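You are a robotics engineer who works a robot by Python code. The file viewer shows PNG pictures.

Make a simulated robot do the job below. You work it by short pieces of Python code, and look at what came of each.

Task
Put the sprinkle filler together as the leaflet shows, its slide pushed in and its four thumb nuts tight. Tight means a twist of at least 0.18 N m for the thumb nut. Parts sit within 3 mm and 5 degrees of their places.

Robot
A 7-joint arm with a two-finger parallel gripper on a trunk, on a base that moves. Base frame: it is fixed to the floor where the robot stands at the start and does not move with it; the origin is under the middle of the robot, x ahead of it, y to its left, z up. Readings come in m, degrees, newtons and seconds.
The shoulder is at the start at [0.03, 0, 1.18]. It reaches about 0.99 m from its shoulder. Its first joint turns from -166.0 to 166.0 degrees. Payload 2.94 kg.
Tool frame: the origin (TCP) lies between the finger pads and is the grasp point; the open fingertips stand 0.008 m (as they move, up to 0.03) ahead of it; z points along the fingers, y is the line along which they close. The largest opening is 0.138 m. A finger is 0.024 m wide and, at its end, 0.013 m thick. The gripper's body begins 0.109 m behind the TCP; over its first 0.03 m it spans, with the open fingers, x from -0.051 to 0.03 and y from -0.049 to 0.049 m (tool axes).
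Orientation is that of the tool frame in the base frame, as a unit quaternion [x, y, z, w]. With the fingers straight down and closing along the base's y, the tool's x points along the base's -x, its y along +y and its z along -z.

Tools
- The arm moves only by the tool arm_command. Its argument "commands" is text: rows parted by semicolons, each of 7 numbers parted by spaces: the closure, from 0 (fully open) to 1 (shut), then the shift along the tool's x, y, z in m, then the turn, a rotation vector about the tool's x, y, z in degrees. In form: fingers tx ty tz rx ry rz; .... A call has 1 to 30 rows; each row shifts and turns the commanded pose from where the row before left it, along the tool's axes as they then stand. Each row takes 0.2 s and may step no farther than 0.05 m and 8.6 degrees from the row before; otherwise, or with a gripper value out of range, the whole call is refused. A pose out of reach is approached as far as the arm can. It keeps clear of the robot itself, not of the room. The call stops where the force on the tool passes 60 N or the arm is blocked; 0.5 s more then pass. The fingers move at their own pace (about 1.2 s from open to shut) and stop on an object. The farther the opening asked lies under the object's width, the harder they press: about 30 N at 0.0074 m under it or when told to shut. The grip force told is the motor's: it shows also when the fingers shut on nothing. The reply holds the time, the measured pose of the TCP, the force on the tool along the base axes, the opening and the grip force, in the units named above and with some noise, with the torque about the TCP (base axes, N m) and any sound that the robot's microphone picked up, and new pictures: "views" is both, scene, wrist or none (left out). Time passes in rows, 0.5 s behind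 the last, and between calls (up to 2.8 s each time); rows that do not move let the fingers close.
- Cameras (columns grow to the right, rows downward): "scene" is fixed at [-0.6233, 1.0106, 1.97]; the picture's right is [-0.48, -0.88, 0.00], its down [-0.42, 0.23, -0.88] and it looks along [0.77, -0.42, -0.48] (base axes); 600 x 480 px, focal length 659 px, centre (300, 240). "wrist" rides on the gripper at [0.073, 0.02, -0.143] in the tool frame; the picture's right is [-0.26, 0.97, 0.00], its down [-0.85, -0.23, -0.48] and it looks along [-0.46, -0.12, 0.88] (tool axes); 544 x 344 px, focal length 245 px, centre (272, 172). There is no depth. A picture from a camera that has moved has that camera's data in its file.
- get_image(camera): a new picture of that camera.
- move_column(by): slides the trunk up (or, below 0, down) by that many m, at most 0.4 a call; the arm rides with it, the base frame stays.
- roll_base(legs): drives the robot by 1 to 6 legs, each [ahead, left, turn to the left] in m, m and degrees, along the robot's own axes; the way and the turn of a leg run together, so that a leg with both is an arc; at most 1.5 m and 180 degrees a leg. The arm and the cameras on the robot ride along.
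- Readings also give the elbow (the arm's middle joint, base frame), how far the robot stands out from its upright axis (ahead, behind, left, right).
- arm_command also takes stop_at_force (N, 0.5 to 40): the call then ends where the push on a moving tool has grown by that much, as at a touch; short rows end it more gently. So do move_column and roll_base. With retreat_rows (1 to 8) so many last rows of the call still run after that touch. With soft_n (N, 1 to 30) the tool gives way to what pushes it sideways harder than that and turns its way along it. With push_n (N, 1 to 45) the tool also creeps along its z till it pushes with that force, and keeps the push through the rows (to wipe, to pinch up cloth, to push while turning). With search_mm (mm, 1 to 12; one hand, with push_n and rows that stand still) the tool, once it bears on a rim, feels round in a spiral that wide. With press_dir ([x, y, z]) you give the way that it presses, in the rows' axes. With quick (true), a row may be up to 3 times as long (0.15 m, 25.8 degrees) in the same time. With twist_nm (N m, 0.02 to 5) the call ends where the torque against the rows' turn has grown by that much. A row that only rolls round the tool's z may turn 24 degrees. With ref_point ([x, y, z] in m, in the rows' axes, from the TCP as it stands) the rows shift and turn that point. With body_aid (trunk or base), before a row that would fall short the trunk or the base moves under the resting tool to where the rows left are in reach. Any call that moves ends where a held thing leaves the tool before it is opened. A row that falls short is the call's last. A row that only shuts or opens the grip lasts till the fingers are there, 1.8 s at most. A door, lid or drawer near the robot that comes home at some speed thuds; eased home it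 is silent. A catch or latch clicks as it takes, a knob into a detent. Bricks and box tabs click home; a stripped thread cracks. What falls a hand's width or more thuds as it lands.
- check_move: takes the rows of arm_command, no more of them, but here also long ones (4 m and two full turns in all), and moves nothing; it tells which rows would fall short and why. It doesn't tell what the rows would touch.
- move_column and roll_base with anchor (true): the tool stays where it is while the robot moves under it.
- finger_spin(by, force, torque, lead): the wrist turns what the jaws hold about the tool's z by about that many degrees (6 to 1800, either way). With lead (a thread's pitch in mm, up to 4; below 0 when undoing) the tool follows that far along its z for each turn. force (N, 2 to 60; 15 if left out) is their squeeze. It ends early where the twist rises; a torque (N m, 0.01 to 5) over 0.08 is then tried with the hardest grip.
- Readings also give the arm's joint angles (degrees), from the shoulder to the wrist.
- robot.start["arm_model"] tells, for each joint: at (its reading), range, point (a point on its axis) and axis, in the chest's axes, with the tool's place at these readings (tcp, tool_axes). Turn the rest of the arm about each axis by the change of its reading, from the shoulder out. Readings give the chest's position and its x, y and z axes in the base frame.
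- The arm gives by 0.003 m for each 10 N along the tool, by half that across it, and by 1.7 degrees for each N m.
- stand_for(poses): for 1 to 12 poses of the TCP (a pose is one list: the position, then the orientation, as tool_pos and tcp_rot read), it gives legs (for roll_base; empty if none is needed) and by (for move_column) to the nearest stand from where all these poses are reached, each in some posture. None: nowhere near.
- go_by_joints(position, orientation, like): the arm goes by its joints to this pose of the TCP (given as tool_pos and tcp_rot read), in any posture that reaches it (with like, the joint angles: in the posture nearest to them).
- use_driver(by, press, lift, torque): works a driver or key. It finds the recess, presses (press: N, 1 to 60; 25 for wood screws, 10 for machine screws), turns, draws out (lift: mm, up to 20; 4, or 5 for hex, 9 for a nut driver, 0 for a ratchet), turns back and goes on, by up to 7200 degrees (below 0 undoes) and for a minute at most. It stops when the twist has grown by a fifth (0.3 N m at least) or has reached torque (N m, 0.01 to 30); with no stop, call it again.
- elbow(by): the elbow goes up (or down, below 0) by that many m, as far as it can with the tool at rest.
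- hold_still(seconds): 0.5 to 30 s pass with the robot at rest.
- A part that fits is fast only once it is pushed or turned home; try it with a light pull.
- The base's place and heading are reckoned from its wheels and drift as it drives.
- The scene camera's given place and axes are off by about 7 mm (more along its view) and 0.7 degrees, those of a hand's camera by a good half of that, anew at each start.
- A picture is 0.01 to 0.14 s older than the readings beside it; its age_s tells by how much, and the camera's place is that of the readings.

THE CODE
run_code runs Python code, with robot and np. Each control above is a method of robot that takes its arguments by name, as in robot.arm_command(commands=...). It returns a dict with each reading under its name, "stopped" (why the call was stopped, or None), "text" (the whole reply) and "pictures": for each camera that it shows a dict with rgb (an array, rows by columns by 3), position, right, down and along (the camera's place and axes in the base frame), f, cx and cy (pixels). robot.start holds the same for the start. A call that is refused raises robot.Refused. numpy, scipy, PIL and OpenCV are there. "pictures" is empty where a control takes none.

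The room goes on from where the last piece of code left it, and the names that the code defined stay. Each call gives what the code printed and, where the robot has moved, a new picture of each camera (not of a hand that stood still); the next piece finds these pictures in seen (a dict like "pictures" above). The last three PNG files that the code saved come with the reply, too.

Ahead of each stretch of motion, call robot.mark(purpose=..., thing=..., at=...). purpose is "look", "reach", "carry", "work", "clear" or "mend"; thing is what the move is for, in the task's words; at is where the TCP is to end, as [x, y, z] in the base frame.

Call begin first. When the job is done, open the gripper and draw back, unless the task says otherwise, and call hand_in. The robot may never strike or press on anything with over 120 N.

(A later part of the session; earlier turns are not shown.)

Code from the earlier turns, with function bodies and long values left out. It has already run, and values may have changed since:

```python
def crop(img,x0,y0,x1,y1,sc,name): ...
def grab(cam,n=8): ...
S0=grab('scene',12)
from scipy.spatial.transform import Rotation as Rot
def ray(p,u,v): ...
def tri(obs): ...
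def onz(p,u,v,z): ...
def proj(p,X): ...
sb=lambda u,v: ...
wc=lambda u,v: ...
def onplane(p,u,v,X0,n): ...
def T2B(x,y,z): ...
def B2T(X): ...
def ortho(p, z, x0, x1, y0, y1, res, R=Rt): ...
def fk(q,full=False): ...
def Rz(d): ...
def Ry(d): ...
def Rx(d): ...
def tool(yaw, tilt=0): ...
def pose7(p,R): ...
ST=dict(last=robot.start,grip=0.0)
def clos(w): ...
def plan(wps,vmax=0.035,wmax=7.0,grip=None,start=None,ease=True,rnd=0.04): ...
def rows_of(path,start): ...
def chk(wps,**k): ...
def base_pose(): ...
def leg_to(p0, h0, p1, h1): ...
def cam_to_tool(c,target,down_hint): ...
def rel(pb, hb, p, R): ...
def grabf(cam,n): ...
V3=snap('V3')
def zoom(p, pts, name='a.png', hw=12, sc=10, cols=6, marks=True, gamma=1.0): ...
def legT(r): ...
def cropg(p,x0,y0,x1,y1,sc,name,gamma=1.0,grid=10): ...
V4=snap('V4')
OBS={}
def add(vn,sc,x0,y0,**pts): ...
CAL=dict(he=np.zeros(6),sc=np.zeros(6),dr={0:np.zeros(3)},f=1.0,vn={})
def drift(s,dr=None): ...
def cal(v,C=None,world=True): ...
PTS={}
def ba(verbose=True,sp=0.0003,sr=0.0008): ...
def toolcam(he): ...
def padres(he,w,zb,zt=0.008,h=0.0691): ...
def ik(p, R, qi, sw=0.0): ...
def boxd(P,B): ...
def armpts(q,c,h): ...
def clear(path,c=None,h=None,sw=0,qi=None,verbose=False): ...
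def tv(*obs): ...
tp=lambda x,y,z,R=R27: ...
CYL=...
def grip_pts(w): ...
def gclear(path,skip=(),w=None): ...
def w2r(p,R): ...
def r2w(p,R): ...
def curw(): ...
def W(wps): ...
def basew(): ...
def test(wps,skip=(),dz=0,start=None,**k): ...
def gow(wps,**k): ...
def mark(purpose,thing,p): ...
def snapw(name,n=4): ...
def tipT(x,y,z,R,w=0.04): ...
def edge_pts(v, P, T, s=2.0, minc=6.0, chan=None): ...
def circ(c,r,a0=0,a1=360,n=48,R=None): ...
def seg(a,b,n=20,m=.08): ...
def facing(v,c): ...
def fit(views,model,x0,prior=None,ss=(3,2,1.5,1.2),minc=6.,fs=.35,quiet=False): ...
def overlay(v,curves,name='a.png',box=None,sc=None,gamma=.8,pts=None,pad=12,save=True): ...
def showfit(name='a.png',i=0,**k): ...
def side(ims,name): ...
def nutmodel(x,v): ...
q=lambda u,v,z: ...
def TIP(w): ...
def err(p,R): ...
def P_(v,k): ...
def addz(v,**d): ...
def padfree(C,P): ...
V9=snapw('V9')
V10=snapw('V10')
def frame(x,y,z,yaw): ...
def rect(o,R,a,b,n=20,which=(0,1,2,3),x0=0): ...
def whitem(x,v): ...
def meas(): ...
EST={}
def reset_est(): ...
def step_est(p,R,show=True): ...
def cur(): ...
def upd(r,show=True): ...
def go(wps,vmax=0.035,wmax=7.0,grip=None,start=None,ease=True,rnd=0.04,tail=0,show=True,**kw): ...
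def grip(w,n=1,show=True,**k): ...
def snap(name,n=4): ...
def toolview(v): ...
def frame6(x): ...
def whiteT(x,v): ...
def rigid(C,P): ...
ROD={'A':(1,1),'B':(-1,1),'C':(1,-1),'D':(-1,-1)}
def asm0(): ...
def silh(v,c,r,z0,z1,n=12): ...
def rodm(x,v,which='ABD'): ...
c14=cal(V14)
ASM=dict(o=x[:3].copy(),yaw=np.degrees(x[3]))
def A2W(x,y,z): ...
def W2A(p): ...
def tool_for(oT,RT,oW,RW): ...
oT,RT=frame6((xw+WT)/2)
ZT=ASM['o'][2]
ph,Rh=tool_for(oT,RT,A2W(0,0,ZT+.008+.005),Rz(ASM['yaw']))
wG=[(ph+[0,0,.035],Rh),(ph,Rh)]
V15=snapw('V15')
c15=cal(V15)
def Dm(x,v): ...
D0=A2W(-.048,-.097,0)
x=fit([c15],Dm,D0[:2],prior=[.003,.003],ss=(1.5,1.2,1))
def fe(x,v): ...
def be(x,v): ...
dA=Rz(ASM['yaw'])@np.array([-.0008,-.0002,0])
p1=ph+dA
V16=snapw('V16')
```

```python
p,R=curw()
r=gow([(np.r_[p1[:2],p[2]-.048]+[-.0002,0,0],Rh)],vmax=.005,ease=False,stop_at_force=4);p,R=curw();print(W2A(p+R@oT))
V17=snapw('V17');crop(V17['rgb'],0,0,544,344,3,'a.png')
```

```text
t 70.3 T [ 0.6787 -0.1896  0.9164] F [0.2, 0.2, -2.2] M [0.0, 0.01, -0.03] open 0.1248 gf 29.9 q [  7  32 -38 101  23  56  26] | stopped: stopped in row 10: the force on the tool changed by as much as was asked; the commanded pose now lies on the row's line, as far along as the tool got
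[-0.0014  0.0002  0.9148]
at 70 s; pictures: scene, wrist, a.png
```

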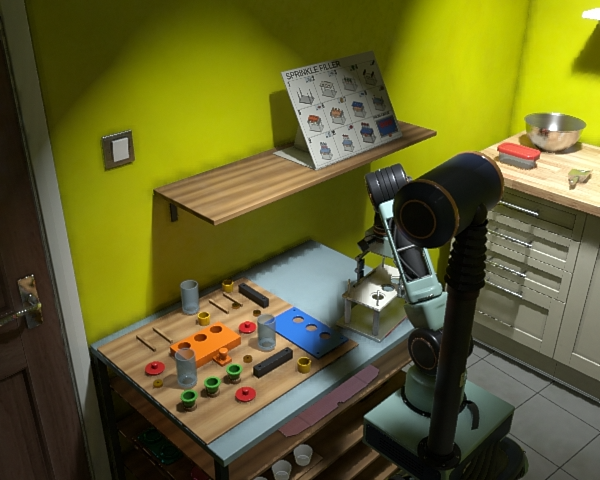

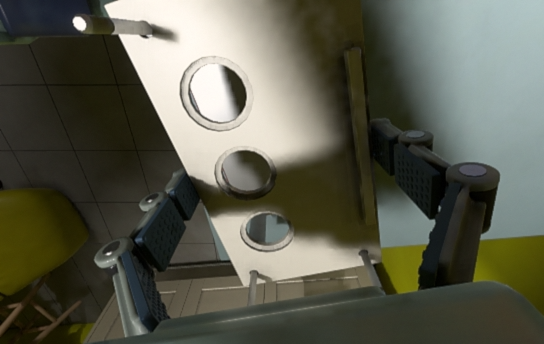

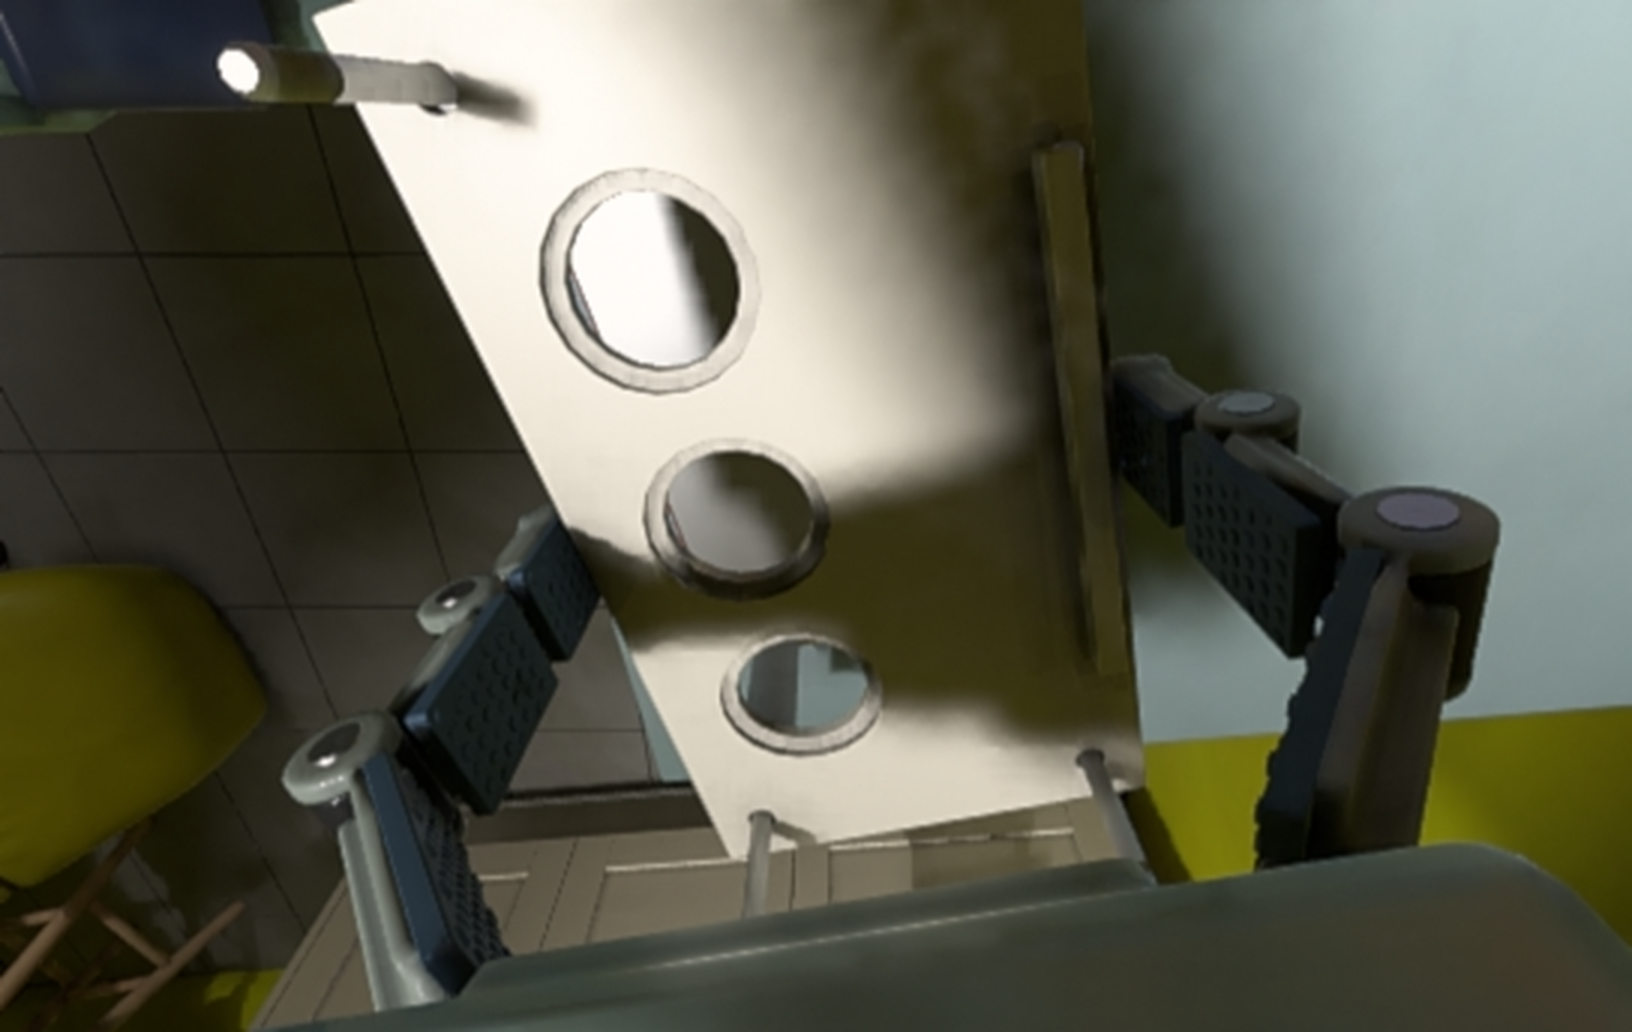

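```python
c9=cal(V9)
def ringm(x,v): return [circ(x[:3],x[3],n=48),circ(x[:3],x[4],n=40)]
x=fit([c9,cal(V4),cal(V3),cal(V10)],ringm,[*PTS['g1'],.0208,.0145],ss=(3,2,1.5,1.2));print('g1',B2T(x[:3]),x[3:]);G1=x.copy()
for k in('g1','g2','g3'): print(B2T(PTS[k]))
ZW=0.9142
ASM['o'][:2]+=dA[:2]*1.3
for k in 'ABCD': CYL[k]=(*B2T(A2W(ROD[k][0]*.048,ROD[k][1]*.097,0))[:2],.003,ZT)
for k in('g1','g2','g3'): CYL[k]=(*B2T(PTS[k])[:2],.021,PTS[k][2])
RA=tool(ASM['yaw'])
def tipW(X,z,R,w): return np.r_[X[:2],z]-R[:,2]*TIP(w)
p,R=curw();g54=clos(.054)
wH=[(p+[0,0,.10],R,0.0),(T2B(.70,.10,1.0),tool(ASM['yaw']-45),clos(.09)),(tipW(PTS['g1'],.925,RA,.054),RA,g54),(tipW(PTS['g1'],.875,RA,.054),RA,g54)]
o_=test(wH,grip=0,rnd=.05)
mark('clear','white plate',p+[0,0,.10])
grip(.138)
mark('reach','green funnel 1',tipW(PTS['g1'],.843,RA,.042))
gow(wH,rnd=.05)
V18=snapw('V18');c18=cal(V18);overlay(c18,[circ(PTS[k],.0208) for k in('g1','g2','g3')],'a.png',box=(0,0,544,344),sc=3)
```

```text
fit n=350/352 med 0.24 px g1 [0.7456 0.3106 0.849 ] [0.0209 0.0145]
[0.7457 0.3106 0.8479]
[0.7453 0.3824 0.8489]
[0.7455 0.4544 0.8487]
22 rows; min shelf 0.091 wall 0.343  ikerr 0.0000  q4min 95 q6 52..65
near: []
t 70.8 T [ 0.6784 -0.1898  0.9174] F [-0.09, 0.33, -0.8] M [0.01, 0.01, 0.02] open 0.1381 gf 0.1 q [  7  32 -38 101  23  56  26] | stopped: None
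t 75.7 T [0.7489 0.312  0.905 ] F [0.1, 1.1, -0.4] M [-0.02, 0.0, 0.0] open 0.0538 gf 0.1 q [-32  31 -11  96   7  53  10] | stopped: None
    innov T mm [1.9 1.4 2.3] deg [-0.16 -0.12 -0.11]
at 76 s; pictures: scene, wrist, a.png
```

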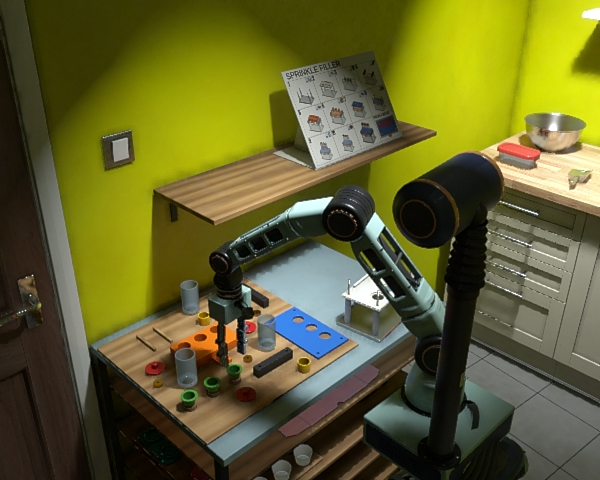

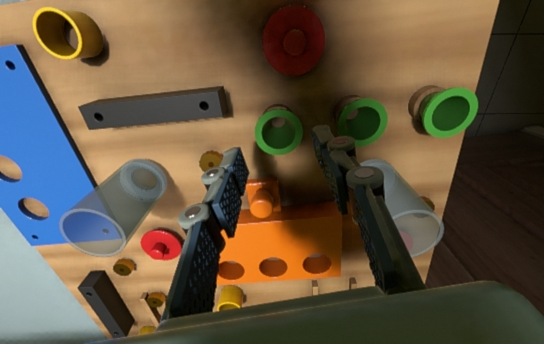

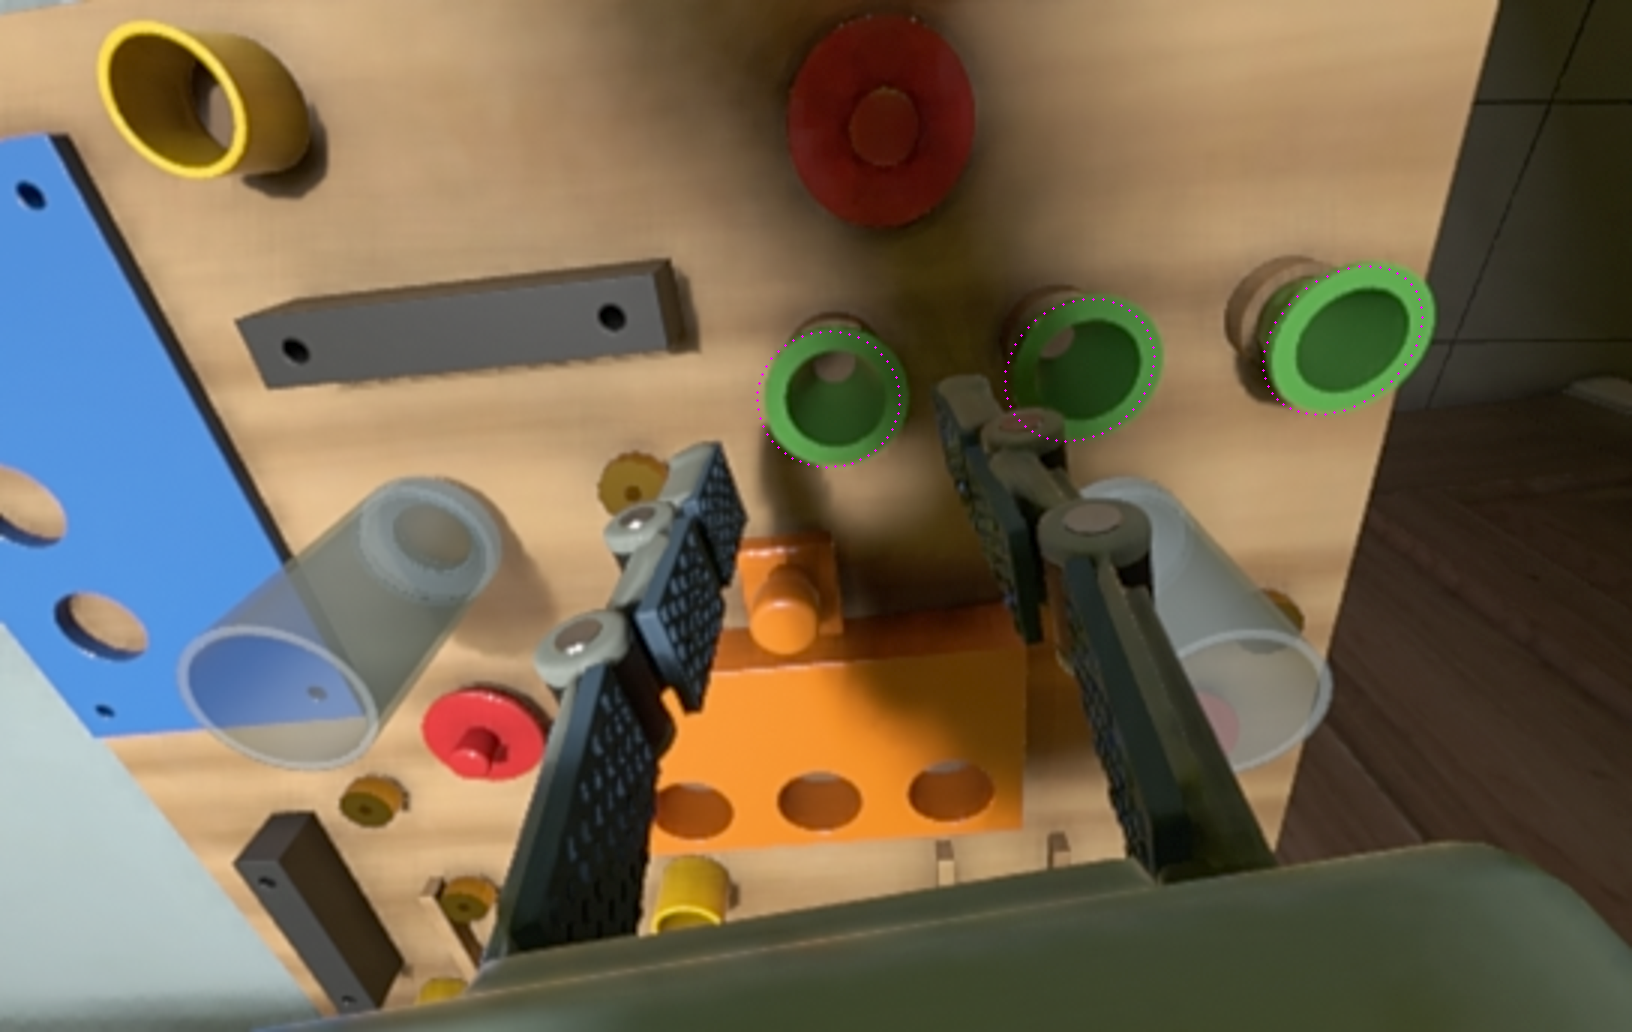

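```python
def fitring(v,X,r0,r1,ss=(3,2,1.5,1.2),quiet=True):
    x=fit([v],lambda x,v:[circ([x[0],x[1],X[2]],r0*x[2]*100,n=48),circ([x[0],x[1],X[2]],r1*x[2]*100,n=40)],[X[0],X[1],.01],ss=ss,quiet=quiet);return np.r_[x[:2],X[2]],x[2]*100
for k in('g1','g2','g3'):
    X,s=fitring(c18,PTS[k],.0209,.0145);OBS[('V18',k)]=(*proj(c18,X),.25);print(k,B2T(X-PTS[k])*1e3,s)
add('V18',3,0,0,r1a=(296,350),r1b=(611,317),bh3=(30,195),bh1=(105,710),bh4=(316,692),r2a=(267,881),r2b=(348,999),n2=(365,807),n3=(464,907),o2=(820,801),o3=(951,790),oc2=(1022,828),oc3=(1027,650))
ba(sp=.0006,sr=.001);print(CAL['vn']['V18'],CAL['vn']['V14']);print(asm0(),ASM)
```

```text
g1 [-0.477   2.1837  0.    ] 1.0133399509317267
g2 [-0.3725  2.1056  0.    ] 1.011472102755977
g3 [-0.2827  2.6628  0.    ] 1.0156242639112312
he mm [ 0.6809 -3.3312 -4.0294] +- [0.2267 0.2276 0.5437] deg [-0.0556 -0.3191 -0.0574] +- [0.0524 0.0574 0.0608]
sc [  0.9055  -0.762  -10.8334] [ 0.3229  0.2221 -0.2911]
drift 1 [0.2337 0.2924] -0.06057063396004137
drift 2 [1.9769 0.6964] 0.005775003963856834
drift 3 [-3.747  -0.2378] -0.524879914761879
drift 4 [-3.0308 -2.5509] -0.6337026980149
S0 44 rms 0.4 [('r1a', 1.1), ('bc3', 1.1)]
V1 30 rms 0.3 [('As', 0.8)]
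V10 20 rms 0.39 [('n3', 1.0)]
V14 10 rms 0.47 [('Bt', 1.0)]
V18 16 rms 0.28 []
V2 27 rms 0.45 [('Dt', 0.8), ('Bt', 0.9), ('Cs', 1.3)]
V3 34 rms 0.38 [('bc4', 0.8), ('Bs', 1.1), ('As', 0.9)]
V4 29 rms 0.38 [('oc3', 1.0), ('bc4', 0.9)]
V5 16 rms 0.39 [('bc4', 1.2)]
V6 10 rms 0.18 []
V7 11 rms 0.16 []
V9 6 rms 0.23 []
VL 1 rms 0.04 []
W0 22 rms 0.34 []
[ 0.0003 -0.0004 -0.     -0.0007 -0.0007  0.0003] [-0.0003  0.0004 -0.0002 -0.      0.0007  0.0001]
(array([ 0.7006, -0.0002,  0.9635]), np.float64(0.4209937099724822)) {'o': array([ 0.6991, -0.0011,  0.9637]), 'yaw': np.float64(24.207958642112725)}
at 76 s; pictures: none, as the robot has not moved
```

```python
Mo,to=drift(4,{4:np.array([-.0034705,-.002022,np.radians(-.6497)])});Mn,tn=drift(4)
ASM['o']=Mn@(Mo.T@(ASM['o']-to))+tn;ASM['yaw']+=np.degrees(CAL['dr'][4][2])+.6497;print(ASM)
RA=tool(ASM['yaw'])
def live(v):
    # the view with the pose as filtered (no per-view correction)
    C=dict(CAL);C['vn']={};return cal(v,C)
l18=live(V18);GP={}
for k in('g1','g2','g3'):
    x=fit([l18],lambda x,v:[circ(x,.0209,n=48),circ(x,.0145,n=40)],PTS[k],prior=[.01,.01,.0003],quiet=True);GP[k]=x;print(k,B2T(x))
ZG=.849
pg=tipW(GP['g1'],ZG-.006,RA,.042)
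mark('reach','green funnel 1',pg)
gow([(pg,RA,g54)],vmax=.02);grip(.037,2)
def inhand_ring(v,r0,r1,z0,arcs=((-55,55),(125,235)),show=None):
    def m(x,v):
        R=Rot.from_rotvec([x[3],x[4],0]).as_matrix()
        return [circ(x[:3],r,a,b,24,R=R) for r in(r0,r1) for a,b in arcs]
    x=fit([toolview(v)],m,[0,0,z0,0,0],prior=[.01,.003,.002,.02,.1],ss=(4,3,2,1.5,1.2));print('in hand mm',x[:3]*1e3,'tilt',np.degrees(x[3:]))
    if show: showfit(show,pad=25)
    return x
mark('carry','green funnel 1',tipW(A2W(-.024,-.055,0),ZW,RA,.042))
ZTR=1.012
ph=tipW(A2W(-.024,-.055,0),ZW+.045,RA,.042)
wI=[(pg+[0,0,.11],RA),(tipW(T2B(.68,.02,0),ZTR,RA,.042),RA),(np.r_[ph[:2],ZTR+.029],RA),(ph,RA)]
o_=test(wI,rnd=.04)
V19=snapw('V19');inhand_ring(V19,.0209,.0145,TIP(.042)-.006,show='a.png')
```

```text
{'o': array([ 0.6996, -0.0017,  0.9637]), 'yaw': np.float64(24.223955944097824)}
g1 [0.7445 0.3121 0.8504]
g2 [0.7443 0.3833 0.8506]
g3 [0.7441 0.4543 0.8517]
t 76.9 T [0.7449 0.3128 0.8697] F [0.0, -0.6, 0.5] M [0.0, 0.0, -0.04] open 0.0538 gf 0.0 q [-32  34 -10  98   8  48  10] | stopped: None
    innov T mm [-1.  -0.3 -2.3] deg [ 0.06  0.43 -0.22]
t 78.0 T [0.7448 0.3127 0.87  ] F [0.11, 0.13, 0.13] M [-0.02, -0.01, 0.01] open 0.0416 gf 14.7 q [-32  34 -10  98   8  48  10] | stopped: None
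24 rows; min shelf 0.079 wall 0.344  ikerr 0.0000  q4min 86 q6 50..71
near: [((0.0066, 0), 'g1'), ((0.0127, 23), 'D'), ((0.0178, 0), 'g2'), ((0.0225, 0), 'r1')]
fit n=95/96 med 0.18 px in hand mm [-0.4645 -0.0275 19.7618] tilt [ 0.8543 -0.9477]
at 78 s; pictures: scene, wrist, a.png
```

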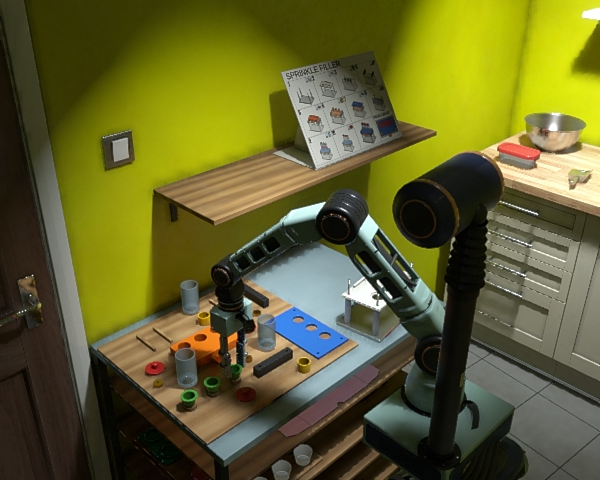

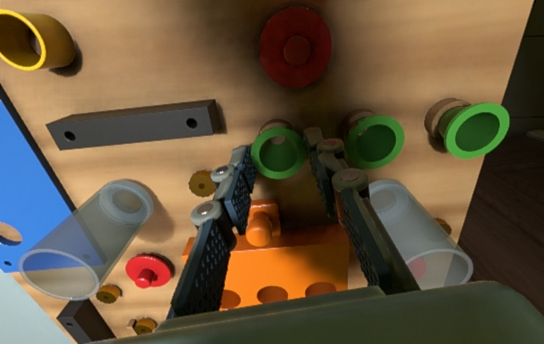

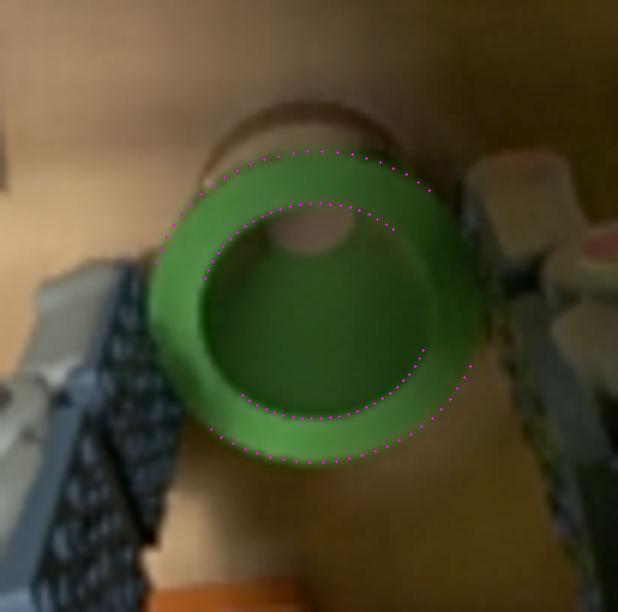

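```python
def reset_est():
    p,R,_=meas();EST.update(p=p,R=R,vp=.9**2,vr=.15**2)
def step_est(p,R,show=True,loose=0):
    d=np.linalg.norm(p-EST['p']);a=np.degrees(Rot.from_matrix(R@EST['R'].T).magnitude())
    m,M,_=meas();ip=m-p;ir=Rot.from_matrix(M@R.T).as_rotvec()
    if d<1e-5 and a<1e-3 and not loose and np.linalg.norm(ip)<.004: return
    vp=EST['vp']+min(.45,.05+d*2+a*.005)**2+loose**2;vr=EST['vr']+min(.1,.01+d*.3+a*.003)**2
    if np.linalg.norm(ip)>.0045: vp+=(np.linalg.norm(ip)*1e3)**2
    if np.degrees(np.linalg.norm(ir))>.8: vr+=np.degrees(np.linalg.norm(ir))**2
    kp=vp/(vp+.9**2);kr=vr/(vr+.15**2)
    EST.update(p=p+kp*ip,R=Rot.from_rotvec(kr*ir).as_matrix()@R,vp=vp*(1-kp),vr=vr*(1-kr))
    if show: print('    innov T mm',np.round(B2T(ip)*1e3,1),'deg',np.round(np.degrees(ir),2))
def go(wps,vmax=0.035,wmax=7.0,grip=None,start=None,ease=True,rnd=0.04,tail=0,show=True,**kw):
    path,st=plan(wps,vmax,wmax,grip,start,ease,rnd)
    path=path+[path[-1]]*tail
    rows=rows_of(path,st)
    for i in range(0,len(rows),30):
        r=robot.arm_command(commands=';'.join(rows[i:i+30]),**kw)
        ST['grip']=path[min(i+29,len(path)-1)][2]
        upd(r,show)
        if r['stopped']: break
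    if kw.get('soft_n') or kw.get('search_mm'): reset_est()
    elif r['stopped'] or kw.get('push_n'):
        # somewhere on the way: take the nearest point of the path, loosely
        m,M,_=meas();Ps=np.array([st[0]]+[q[0] for q in path]);best=None
        for i in range(len(Ps)-1):
            a,b=Ps[i],Ps[i+1];L2=(b-a)@(b-a)
            if L2<1e-12: continue
            t=np.clip((m-a)@(b-a)/L2,-.5 if i==0 else 0,1);q=a+t*(b-a)
            if best is None or np.linalg.norm(q-m)<best[0]: best=(np.linalg.norm(q-m),q,path[i][1])
        if best is None: reset_est()
        else: step_est(best[1],best[2],show,loose=.3)
    else: step_est(*path[-1][:2],show)
    return r
del CYL['g1']
gow(wI,rnd=.04)
V20=snapw('V20');l20=live(V20)
xi=inhand_ring(V20,.0209,.0145,.020)
def wm(x,v):
    o,R=frame(*x[:4])
    return rect(o,R,.1247,.2242,30,which=(0,1,3))+[circ(o+R@[-.0239,k*.055,0],.0215,n=30) for k in(0,1)]
x=fit([l20],wm,[*A2W(0,0,ZW),np.radians(ASM['yaw'])],prior=[.003,.003,.002,.01]);print(W2A(x[:3]),np.degrees(x[3])-ASM['yaw']);showfit('a.png',box=(0,0,544,344),sc=3)
```

```text
t 83.2 T [ 0.6655 -0.2512  0.9865] F [-0.8, 0.3, 0.3] M [0.02, 0.0, 0.02] open 0.0416 gf 14.4 q [ 21  29 -30  89  16  66 -64] | stopped: None
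    innov T mm [ 0.6 -1.  -1.6] deg [ 0.32  0.1  -0.03]
fit n=93/96 med 0.20 px in hand mm [-0.3508 -0.0041 19.4118] tilt [1.6863 0.6534]
fit n=87/150 med 0.35 px [ 0.0011 -0.      0.9125] 0.33631134995571443
at 83 s; pictures: scene, wrist, a.png
```

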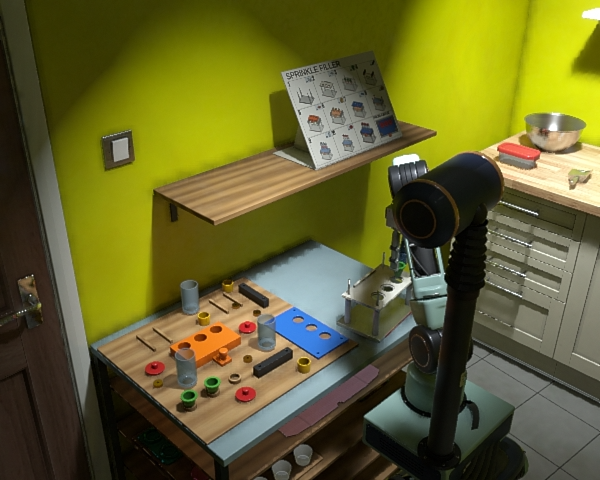

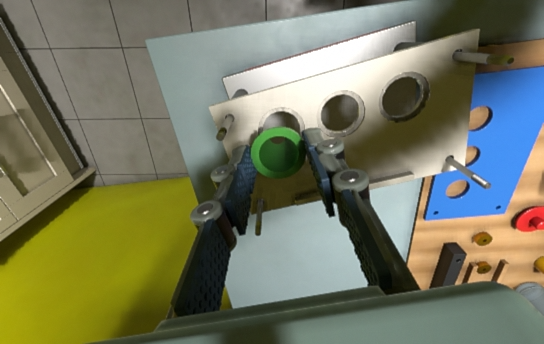

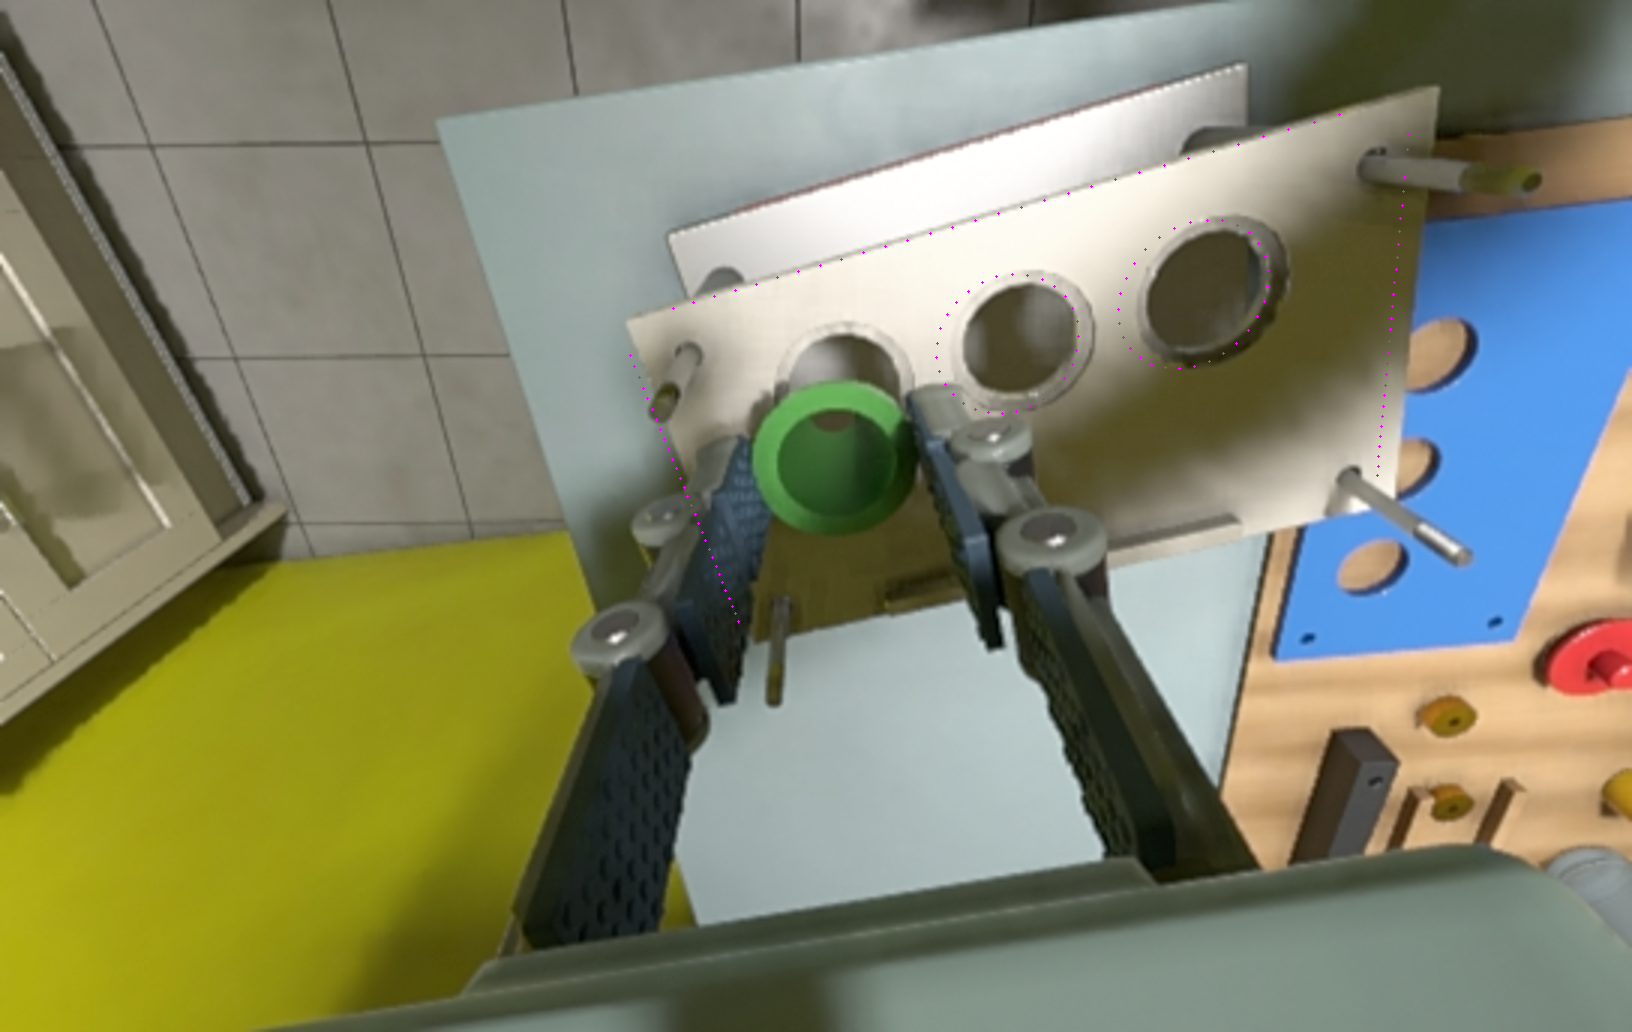

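```python
x=fit([l20],wm,[*A2W(0,.005,ZW),np.radians(ASM['yaw'])],prior=[.005,.005,.003,.01],ss=(4,3,2,1.5,1.2));print(W2A(x[:3]),np.degrees(x[3])-ASM['yaw']);showfit('a.png',box=(0,0,544,344),sc=3)
for k,(u,v) in dict(bh1=(1308,638),bh4=(1495,622),n2=(1455,721),n3=(1454,808),r2a=(1375,780),bc2=(1277,661),pcB=(1247,64),pcD=(667,236),At=(1463,555),Bt=(1531,181)).items():
    print(k,(W2A(onz(l20,u/3,v/3,PTS[k][2]))-W2A(PTS[k]))*1e3)
m,M,d=meas();print('meas-est',B2T(m-EST['p'])*1e3,d*1e3)
c,h=base_pose();p,R=fk(np.array(ST['last']['joint angles']));print('fk-est',B2T(c+np.array(ST['last']['chest axes']).T@p-EST['p'])*1e3,c,h)
S20=grab('scene',6);S20['name']='S20'
side([overlay(cal(S),[circ(PTS[k],.003,n=6) for k in('pcA','pcB','At','Bt','bc1')],box=(325,265,400,350),sc=9,save=False) for S in (S0,S20)],'b.png')
```

```text
fit n=128/150 med 0.22 px [0.0004 0.0038 0.916 ] 0.30335241050848083
bh1 [0.1372 3.3898 0.    ]
bh4 [0.07  3.179 0.   ]
n2 [-0.2674  3.4494  0.    ]
n3 [-0.673   3.3295  0.    ]
r2a [-0.5082  2.9894  0.    ]
bc2 [0.136  3.9716 0.    ]
pcB [-0.1716  3.0603  0.    ]
pcD [-0.1634  1.1647  0.    ]
At [0.0829 4.2123 0.    ]
Bt [0.0936 5.0562 0.    ]
meas-est [ 0.4552 -0.732  -1.1595] [-0.5685  0.2484  0.3654]
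fk-est [ 0.7008 -1.8147 -1.7714] [0.2147 0.1647 1.0693] 16.122469776266072
at 83 s; pictures: a.png, b.png
```

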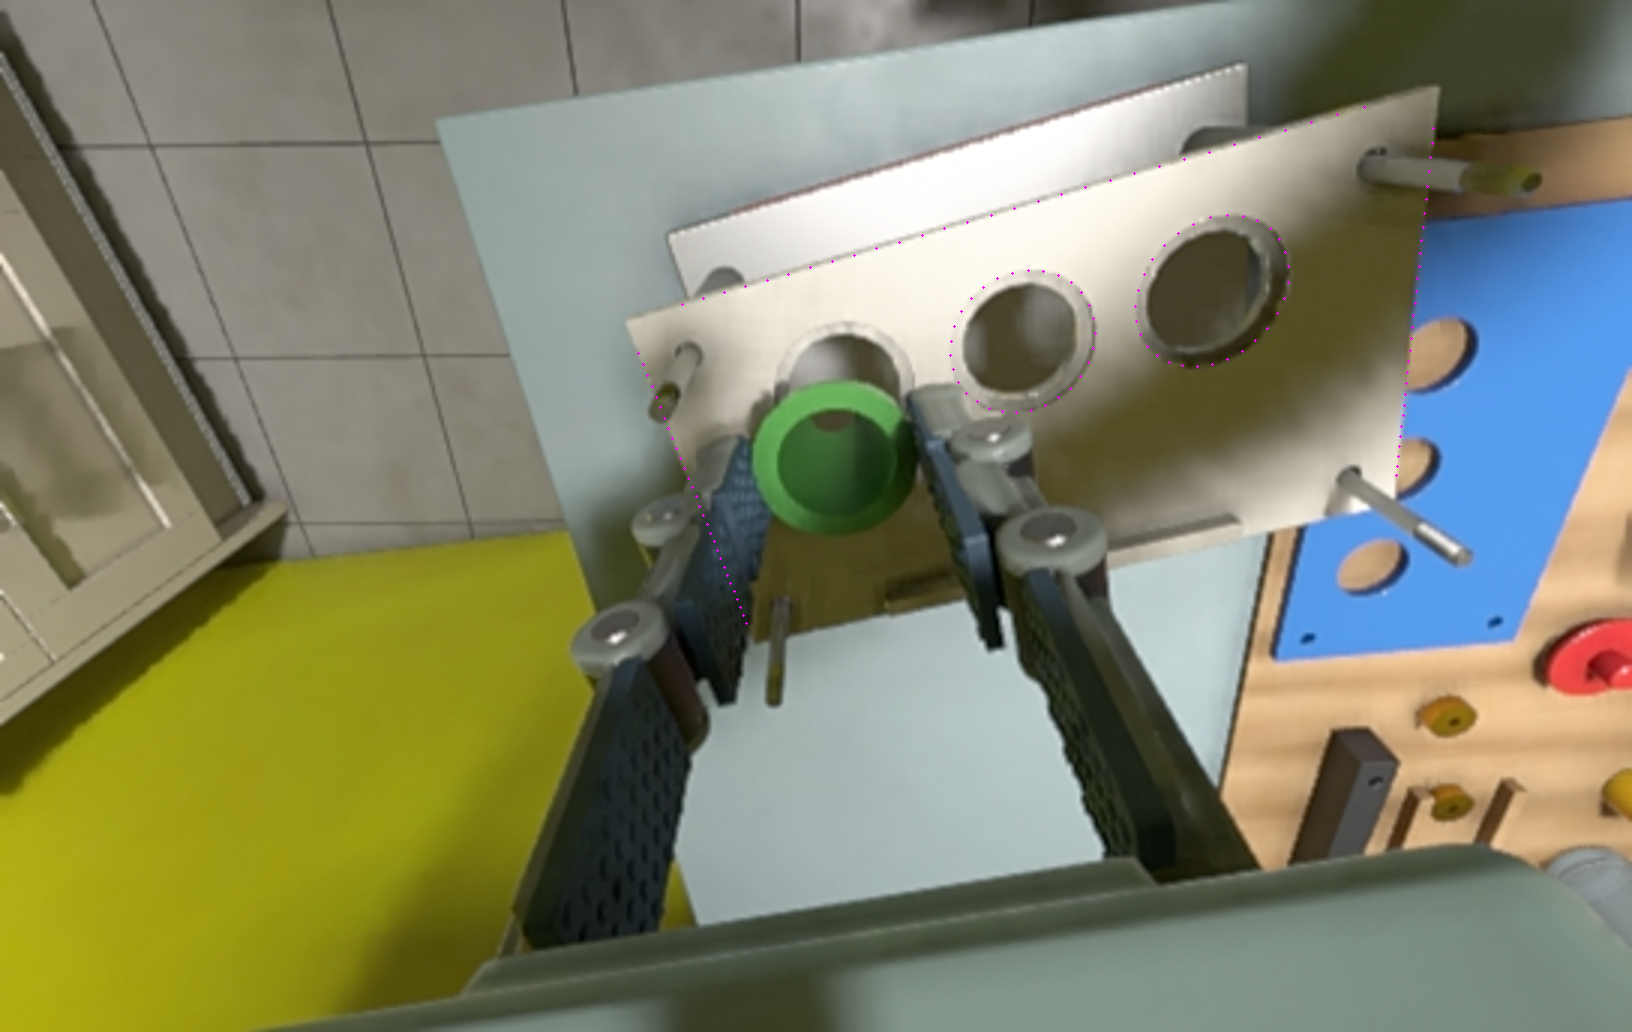

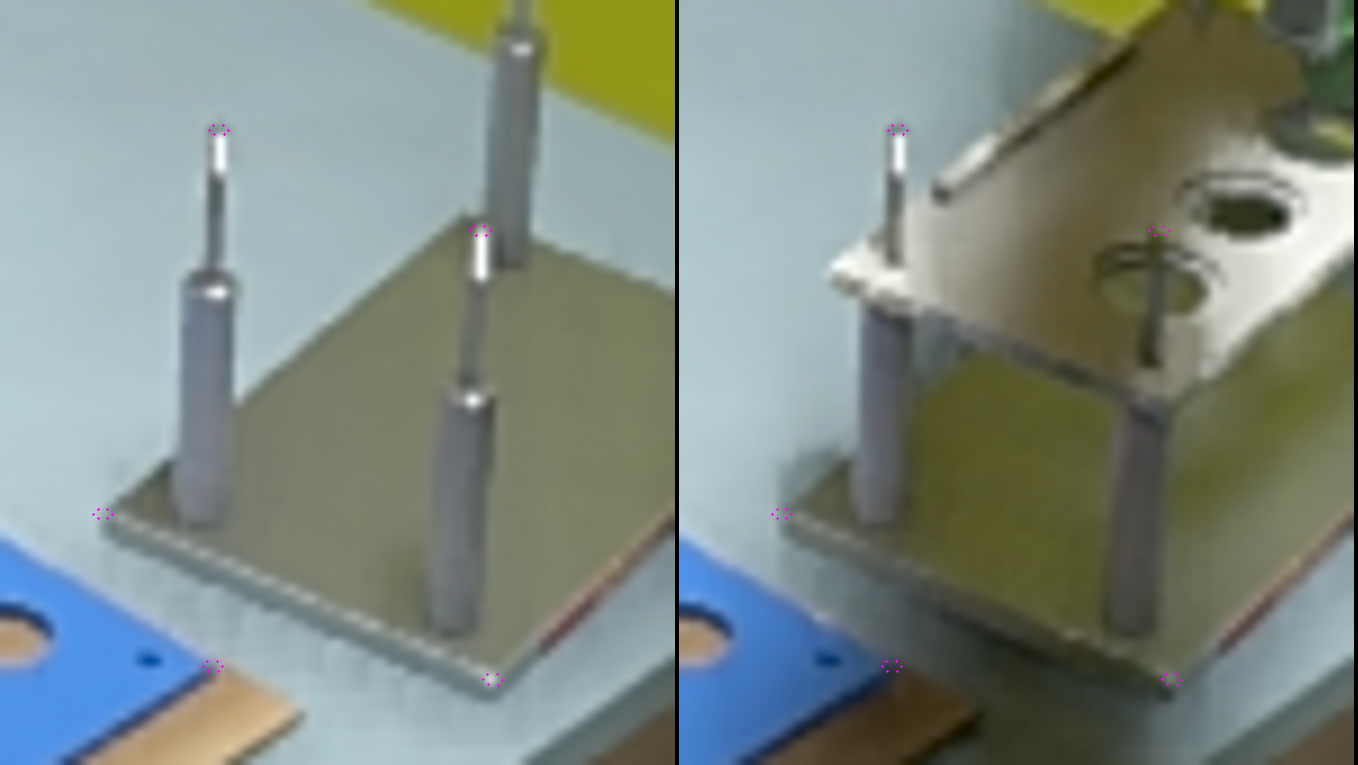

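```python
def L2W(x,px,py,pz=0): o,R=frame(*x[:4]);return o+R@np.array([px,py,pz])
def drop_funnel(x,k,xi):
    Xh=L2W(x,-.0239,k*.055);p,R=curw()
    pt=tipW(Xh-RA@np.r_[xi[:2],0],Xh[2]+.0012,RA,.042)
    r=gow([(np.r_[pt[:2],p[2]-.012],RA),(pt+[0,0,.004],RA)],vmax=.015,rnd=.005)
    r=gow([(pt,RA)],vmax=.004,ease=False,stop_at_force=4);err(pt,RA)
    mark('clear','green funnel',pt+[0,0,.07]);grip(.05);return pt
pt=drop_funnel(x,-1,xi)
V21=snapw('V21');crop(V21['rgb'],120,40,440,260,4,'a.png')
```

```text
t 84.5 T [ 0.6654 -0.2463  0.9483] F [0.2, 0.5, -0.1] M [0.02, 0.0, 0.0] open 0.0416 gf 14.3 q [ 20  31 -31  93  18  61 -65] | stopped: None
    innov T mm [ 0.8 -0.5 -2.6] deg [ 0.2  -0.33 -0.08]
t 85.0 T [ 0.6646 -0.2465  0.9448] F [-0.1, 0.1, -0.6] M [-0.01, 0.0, 0.0] open 0.0416 gf 14.0 q [ 20  31 -31  93  18  60 -65] | stopped: None
    innov T mm [ 0.4 -0.1 -0.6] deg [ 0.16 -0.32 -0.07]
   err T mm [ 0.0748 -0.0124 -0.1107] deg [ 0.035  -0.0692 -0.0151]
t 85.6 T [ 0.6645 -0.2464  0.9448] F [-0.09, -0.23, 0.23] M [0.03, 0.03, 0.02] open 0.0498 gf 0.1 q [ 20  31 -31  93  18  60 -65] | stopped: None
at 86 s; pictures: scene, wrist, a.png
```

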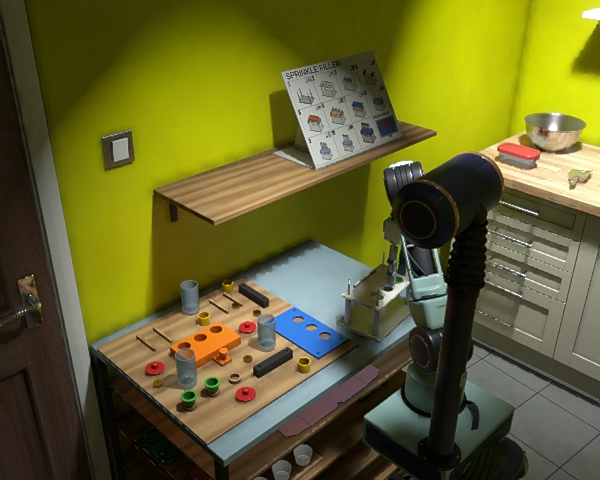

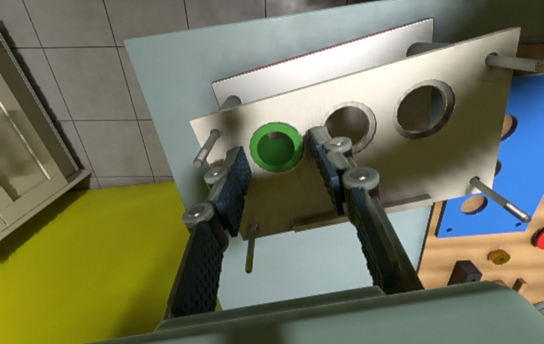

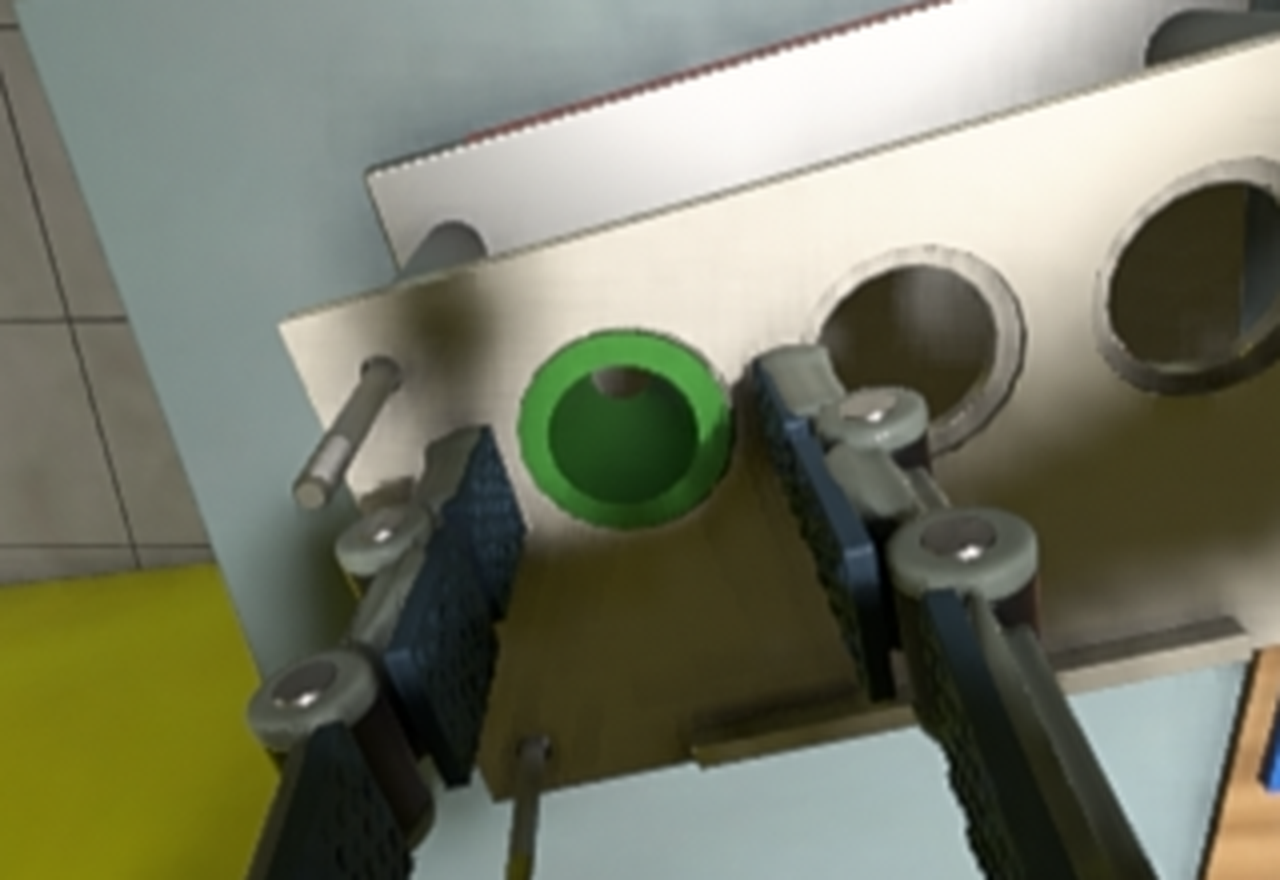

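```python
o,yaw=asm0();ASM=dict(o=o.copy(),yaw=np.degrees(yaw));ZT=o[2];RA=tool(ASM['yaw'])
for k in 'ABCD': CYL[k]=(*B2T(A2W(ROD[k][0]*.048,ROD[k][1]*.097,0))[:2],.003,ZT)
def step_est(p,R,show=True,loose=0):
    d=np.linalg.norm(p-EST['p']);a=np.degrees(Rot.from_matrix(R@EST['R'].T).magnitude())
    m,M,_=meas();ip=m-p;ir=Rot.from_matrix(M@R.T).as_rotvec()
    if d<1e-5 and a<1e-3 and not loose and np.linalg.norm(ip)<.006: return
    vp=EST['vp']+min(.5,.05+d*2+a*.005)**2+loose**2;vr=EST['vr']+min(.08,.01+d*.2+a*.002)**2
    if np.linalg.norm(ip)>.007: vp+=(np.linalg.norm(ip)*1e3)**2
    if np.degrees(np.linalg.norm(ir))>1: vr+=np.degrees(np.linalg.norm(ir))**2
    kp=vp/(vp+2.0**2);kr=vr/(vr+.25**2)
    if d<.06 and not loose and vp<4: kp*=.2;kr*=.3
    EST.update(p=p+kp*ip,R=Rot.from_rotvec(kr*ir).as_matrix()@R,vp=vp*(1-kp),vr=vr*(1-kr))
    if show: print('    innov T mm',np.round(B2T(ip)*1e3,1),'deg',np.round(np.degrees(ir),2))
def anchor(seen_o,true_o,dR=np.eye(3),quiet=False):
    # move the estimate so that what was seen at seen_o lies at true_o
    p,R=curw();p2=np.asarray(true_o)+dR@(p-seen_o);R2=dR@R
    if not quiet: print('   anchor: shift T mm',np.round(B2T(p2-p)*1e3,2),'deg',np.round(Rot.from_matrix(dR).as_rotvec(degrees=True),2))
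    EST['p'],EST['R']=w2r(p2,R2);EST['vp']=.35**2;EST['vr']=min(EST['vr'],.1**2)
def fit_white(v,holes=(0,1),sides=(0,1,3),ss=(5,4,3,2,1.5,1.2),do=True):
    l=live(v)
    def m(x,v):
        o,R=frame(*x[:4]);return rect(o,R,.1247,.2242,30,which=sides)+[circ(o+R@[-.0239,k*.055,0],.0215,n=30) for k in holes]
    best=None
    for dx,dy in((0,0),(.003,0),(-.003,0),(0,.003),(0,-.003)):
        x=fit([l],m,[*A2W(dx,dy,ZW),np.radians(ASM['yaw'])],prior=[.005,.005,.003,.01],ss=ss,quiet=True)
        E=ST['fit'][3][0];P=np.vstack([c[0] for c in m(x,l)]);sc=((np.abs(((proj(l,P)-E[0])*E[1]).sum(1))<.45)&E[2]).mean()
        if best is None or sc>best[0]: best=(sc,x,ST['fit'])
    sc,x,ST['fit']=best;print('white fit score %.2f'%sc,W2A(x[:3]),'yaw',round(np.degrees(x[3])-ASM['yaw'],2))
    if do and sc>.45: anchor(x[:3],A2W(0,0,ZW),Rz(ASM['yaw']-np.degrees(x[3])))
    return x,sc
l21=live(V21);x,sc=fit_white(V21,holes=(1,))
xf=fit([l21],lambda x,v:[circ(x,.0209,n=48),circ(x,.0145,n=40)],L2W(x,-.0239,-.055),ss=(2,1.5,1.2));print('funnel vs hole mm',(xf-L2W(x,-.0239,-.055))*1e3)
def to_funnel(k):
    p,R=curw();pg=tipW(PTS[k],ZG-.007,RA,.042)
    w=[(np.r_[p[:2],1.02],RA),(T2B(.68,.02,1.02),RA,g54),(np.r_[pg[:2],.975],RA),(pg+[0,0,.022],RA)]
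    test(w,rnd=.05);mark('reach','green funnel',pg);gow(w,rnd=.05)
    v=snapw('g_'+k);l=live(v)
    X=fit([l],lambda x,v:[circ(x,.0209,-60,60,20),circ(x,.0209,120,240,20),circ(x,.0145,n=40)],np.r_[PTS[k][:2],ZG],prior=[.01,.01,.001],ss=(5,3,2,1.5,1.2));print('funnel off map',B2T(X-np.r_[PTS[k][:2],ZG])*1e3)
    showfit('a.png',pad=40);return X
X=to_funnel('g2')
```

```text
white fit score 0.72 [-0.0013  0.0017  0.9154] yaw 0.36
   anchor: shift T mm [ 1.21 -1.38 -1.18] deg [ 0.    0.   -0.36]
fit n=88/88 med 0.37 px funnel vs hole mm [-1.5766 -0.6994  4.7717]
25 rows; min shelf 0.089 wall 0.344  ikerr 0.0000  q4min 86 q6 55..68
near: [((0.0098, 0), 'D'), ((0.0168, 24), 'g2'), ((0.0187, 24), 'g3')]
t 91.0 T [0.7403 0.3865 0.8938] F [-0.1, -1.1, -0.5] M [0.01, -0.02, 0.02] open 0.0541 gf 0.0 q [-38  36  -9  90   6  55  18] | stopped: None
    innov T mm [-5.7  1.8  1.1] deg [-0.15  0.17  0.39]
fit n=37/80 med 0.37 px funnel off map [-1.5336  3.5653  2.6361]
at 91 s; pictures: scene, wrist, a.png
```

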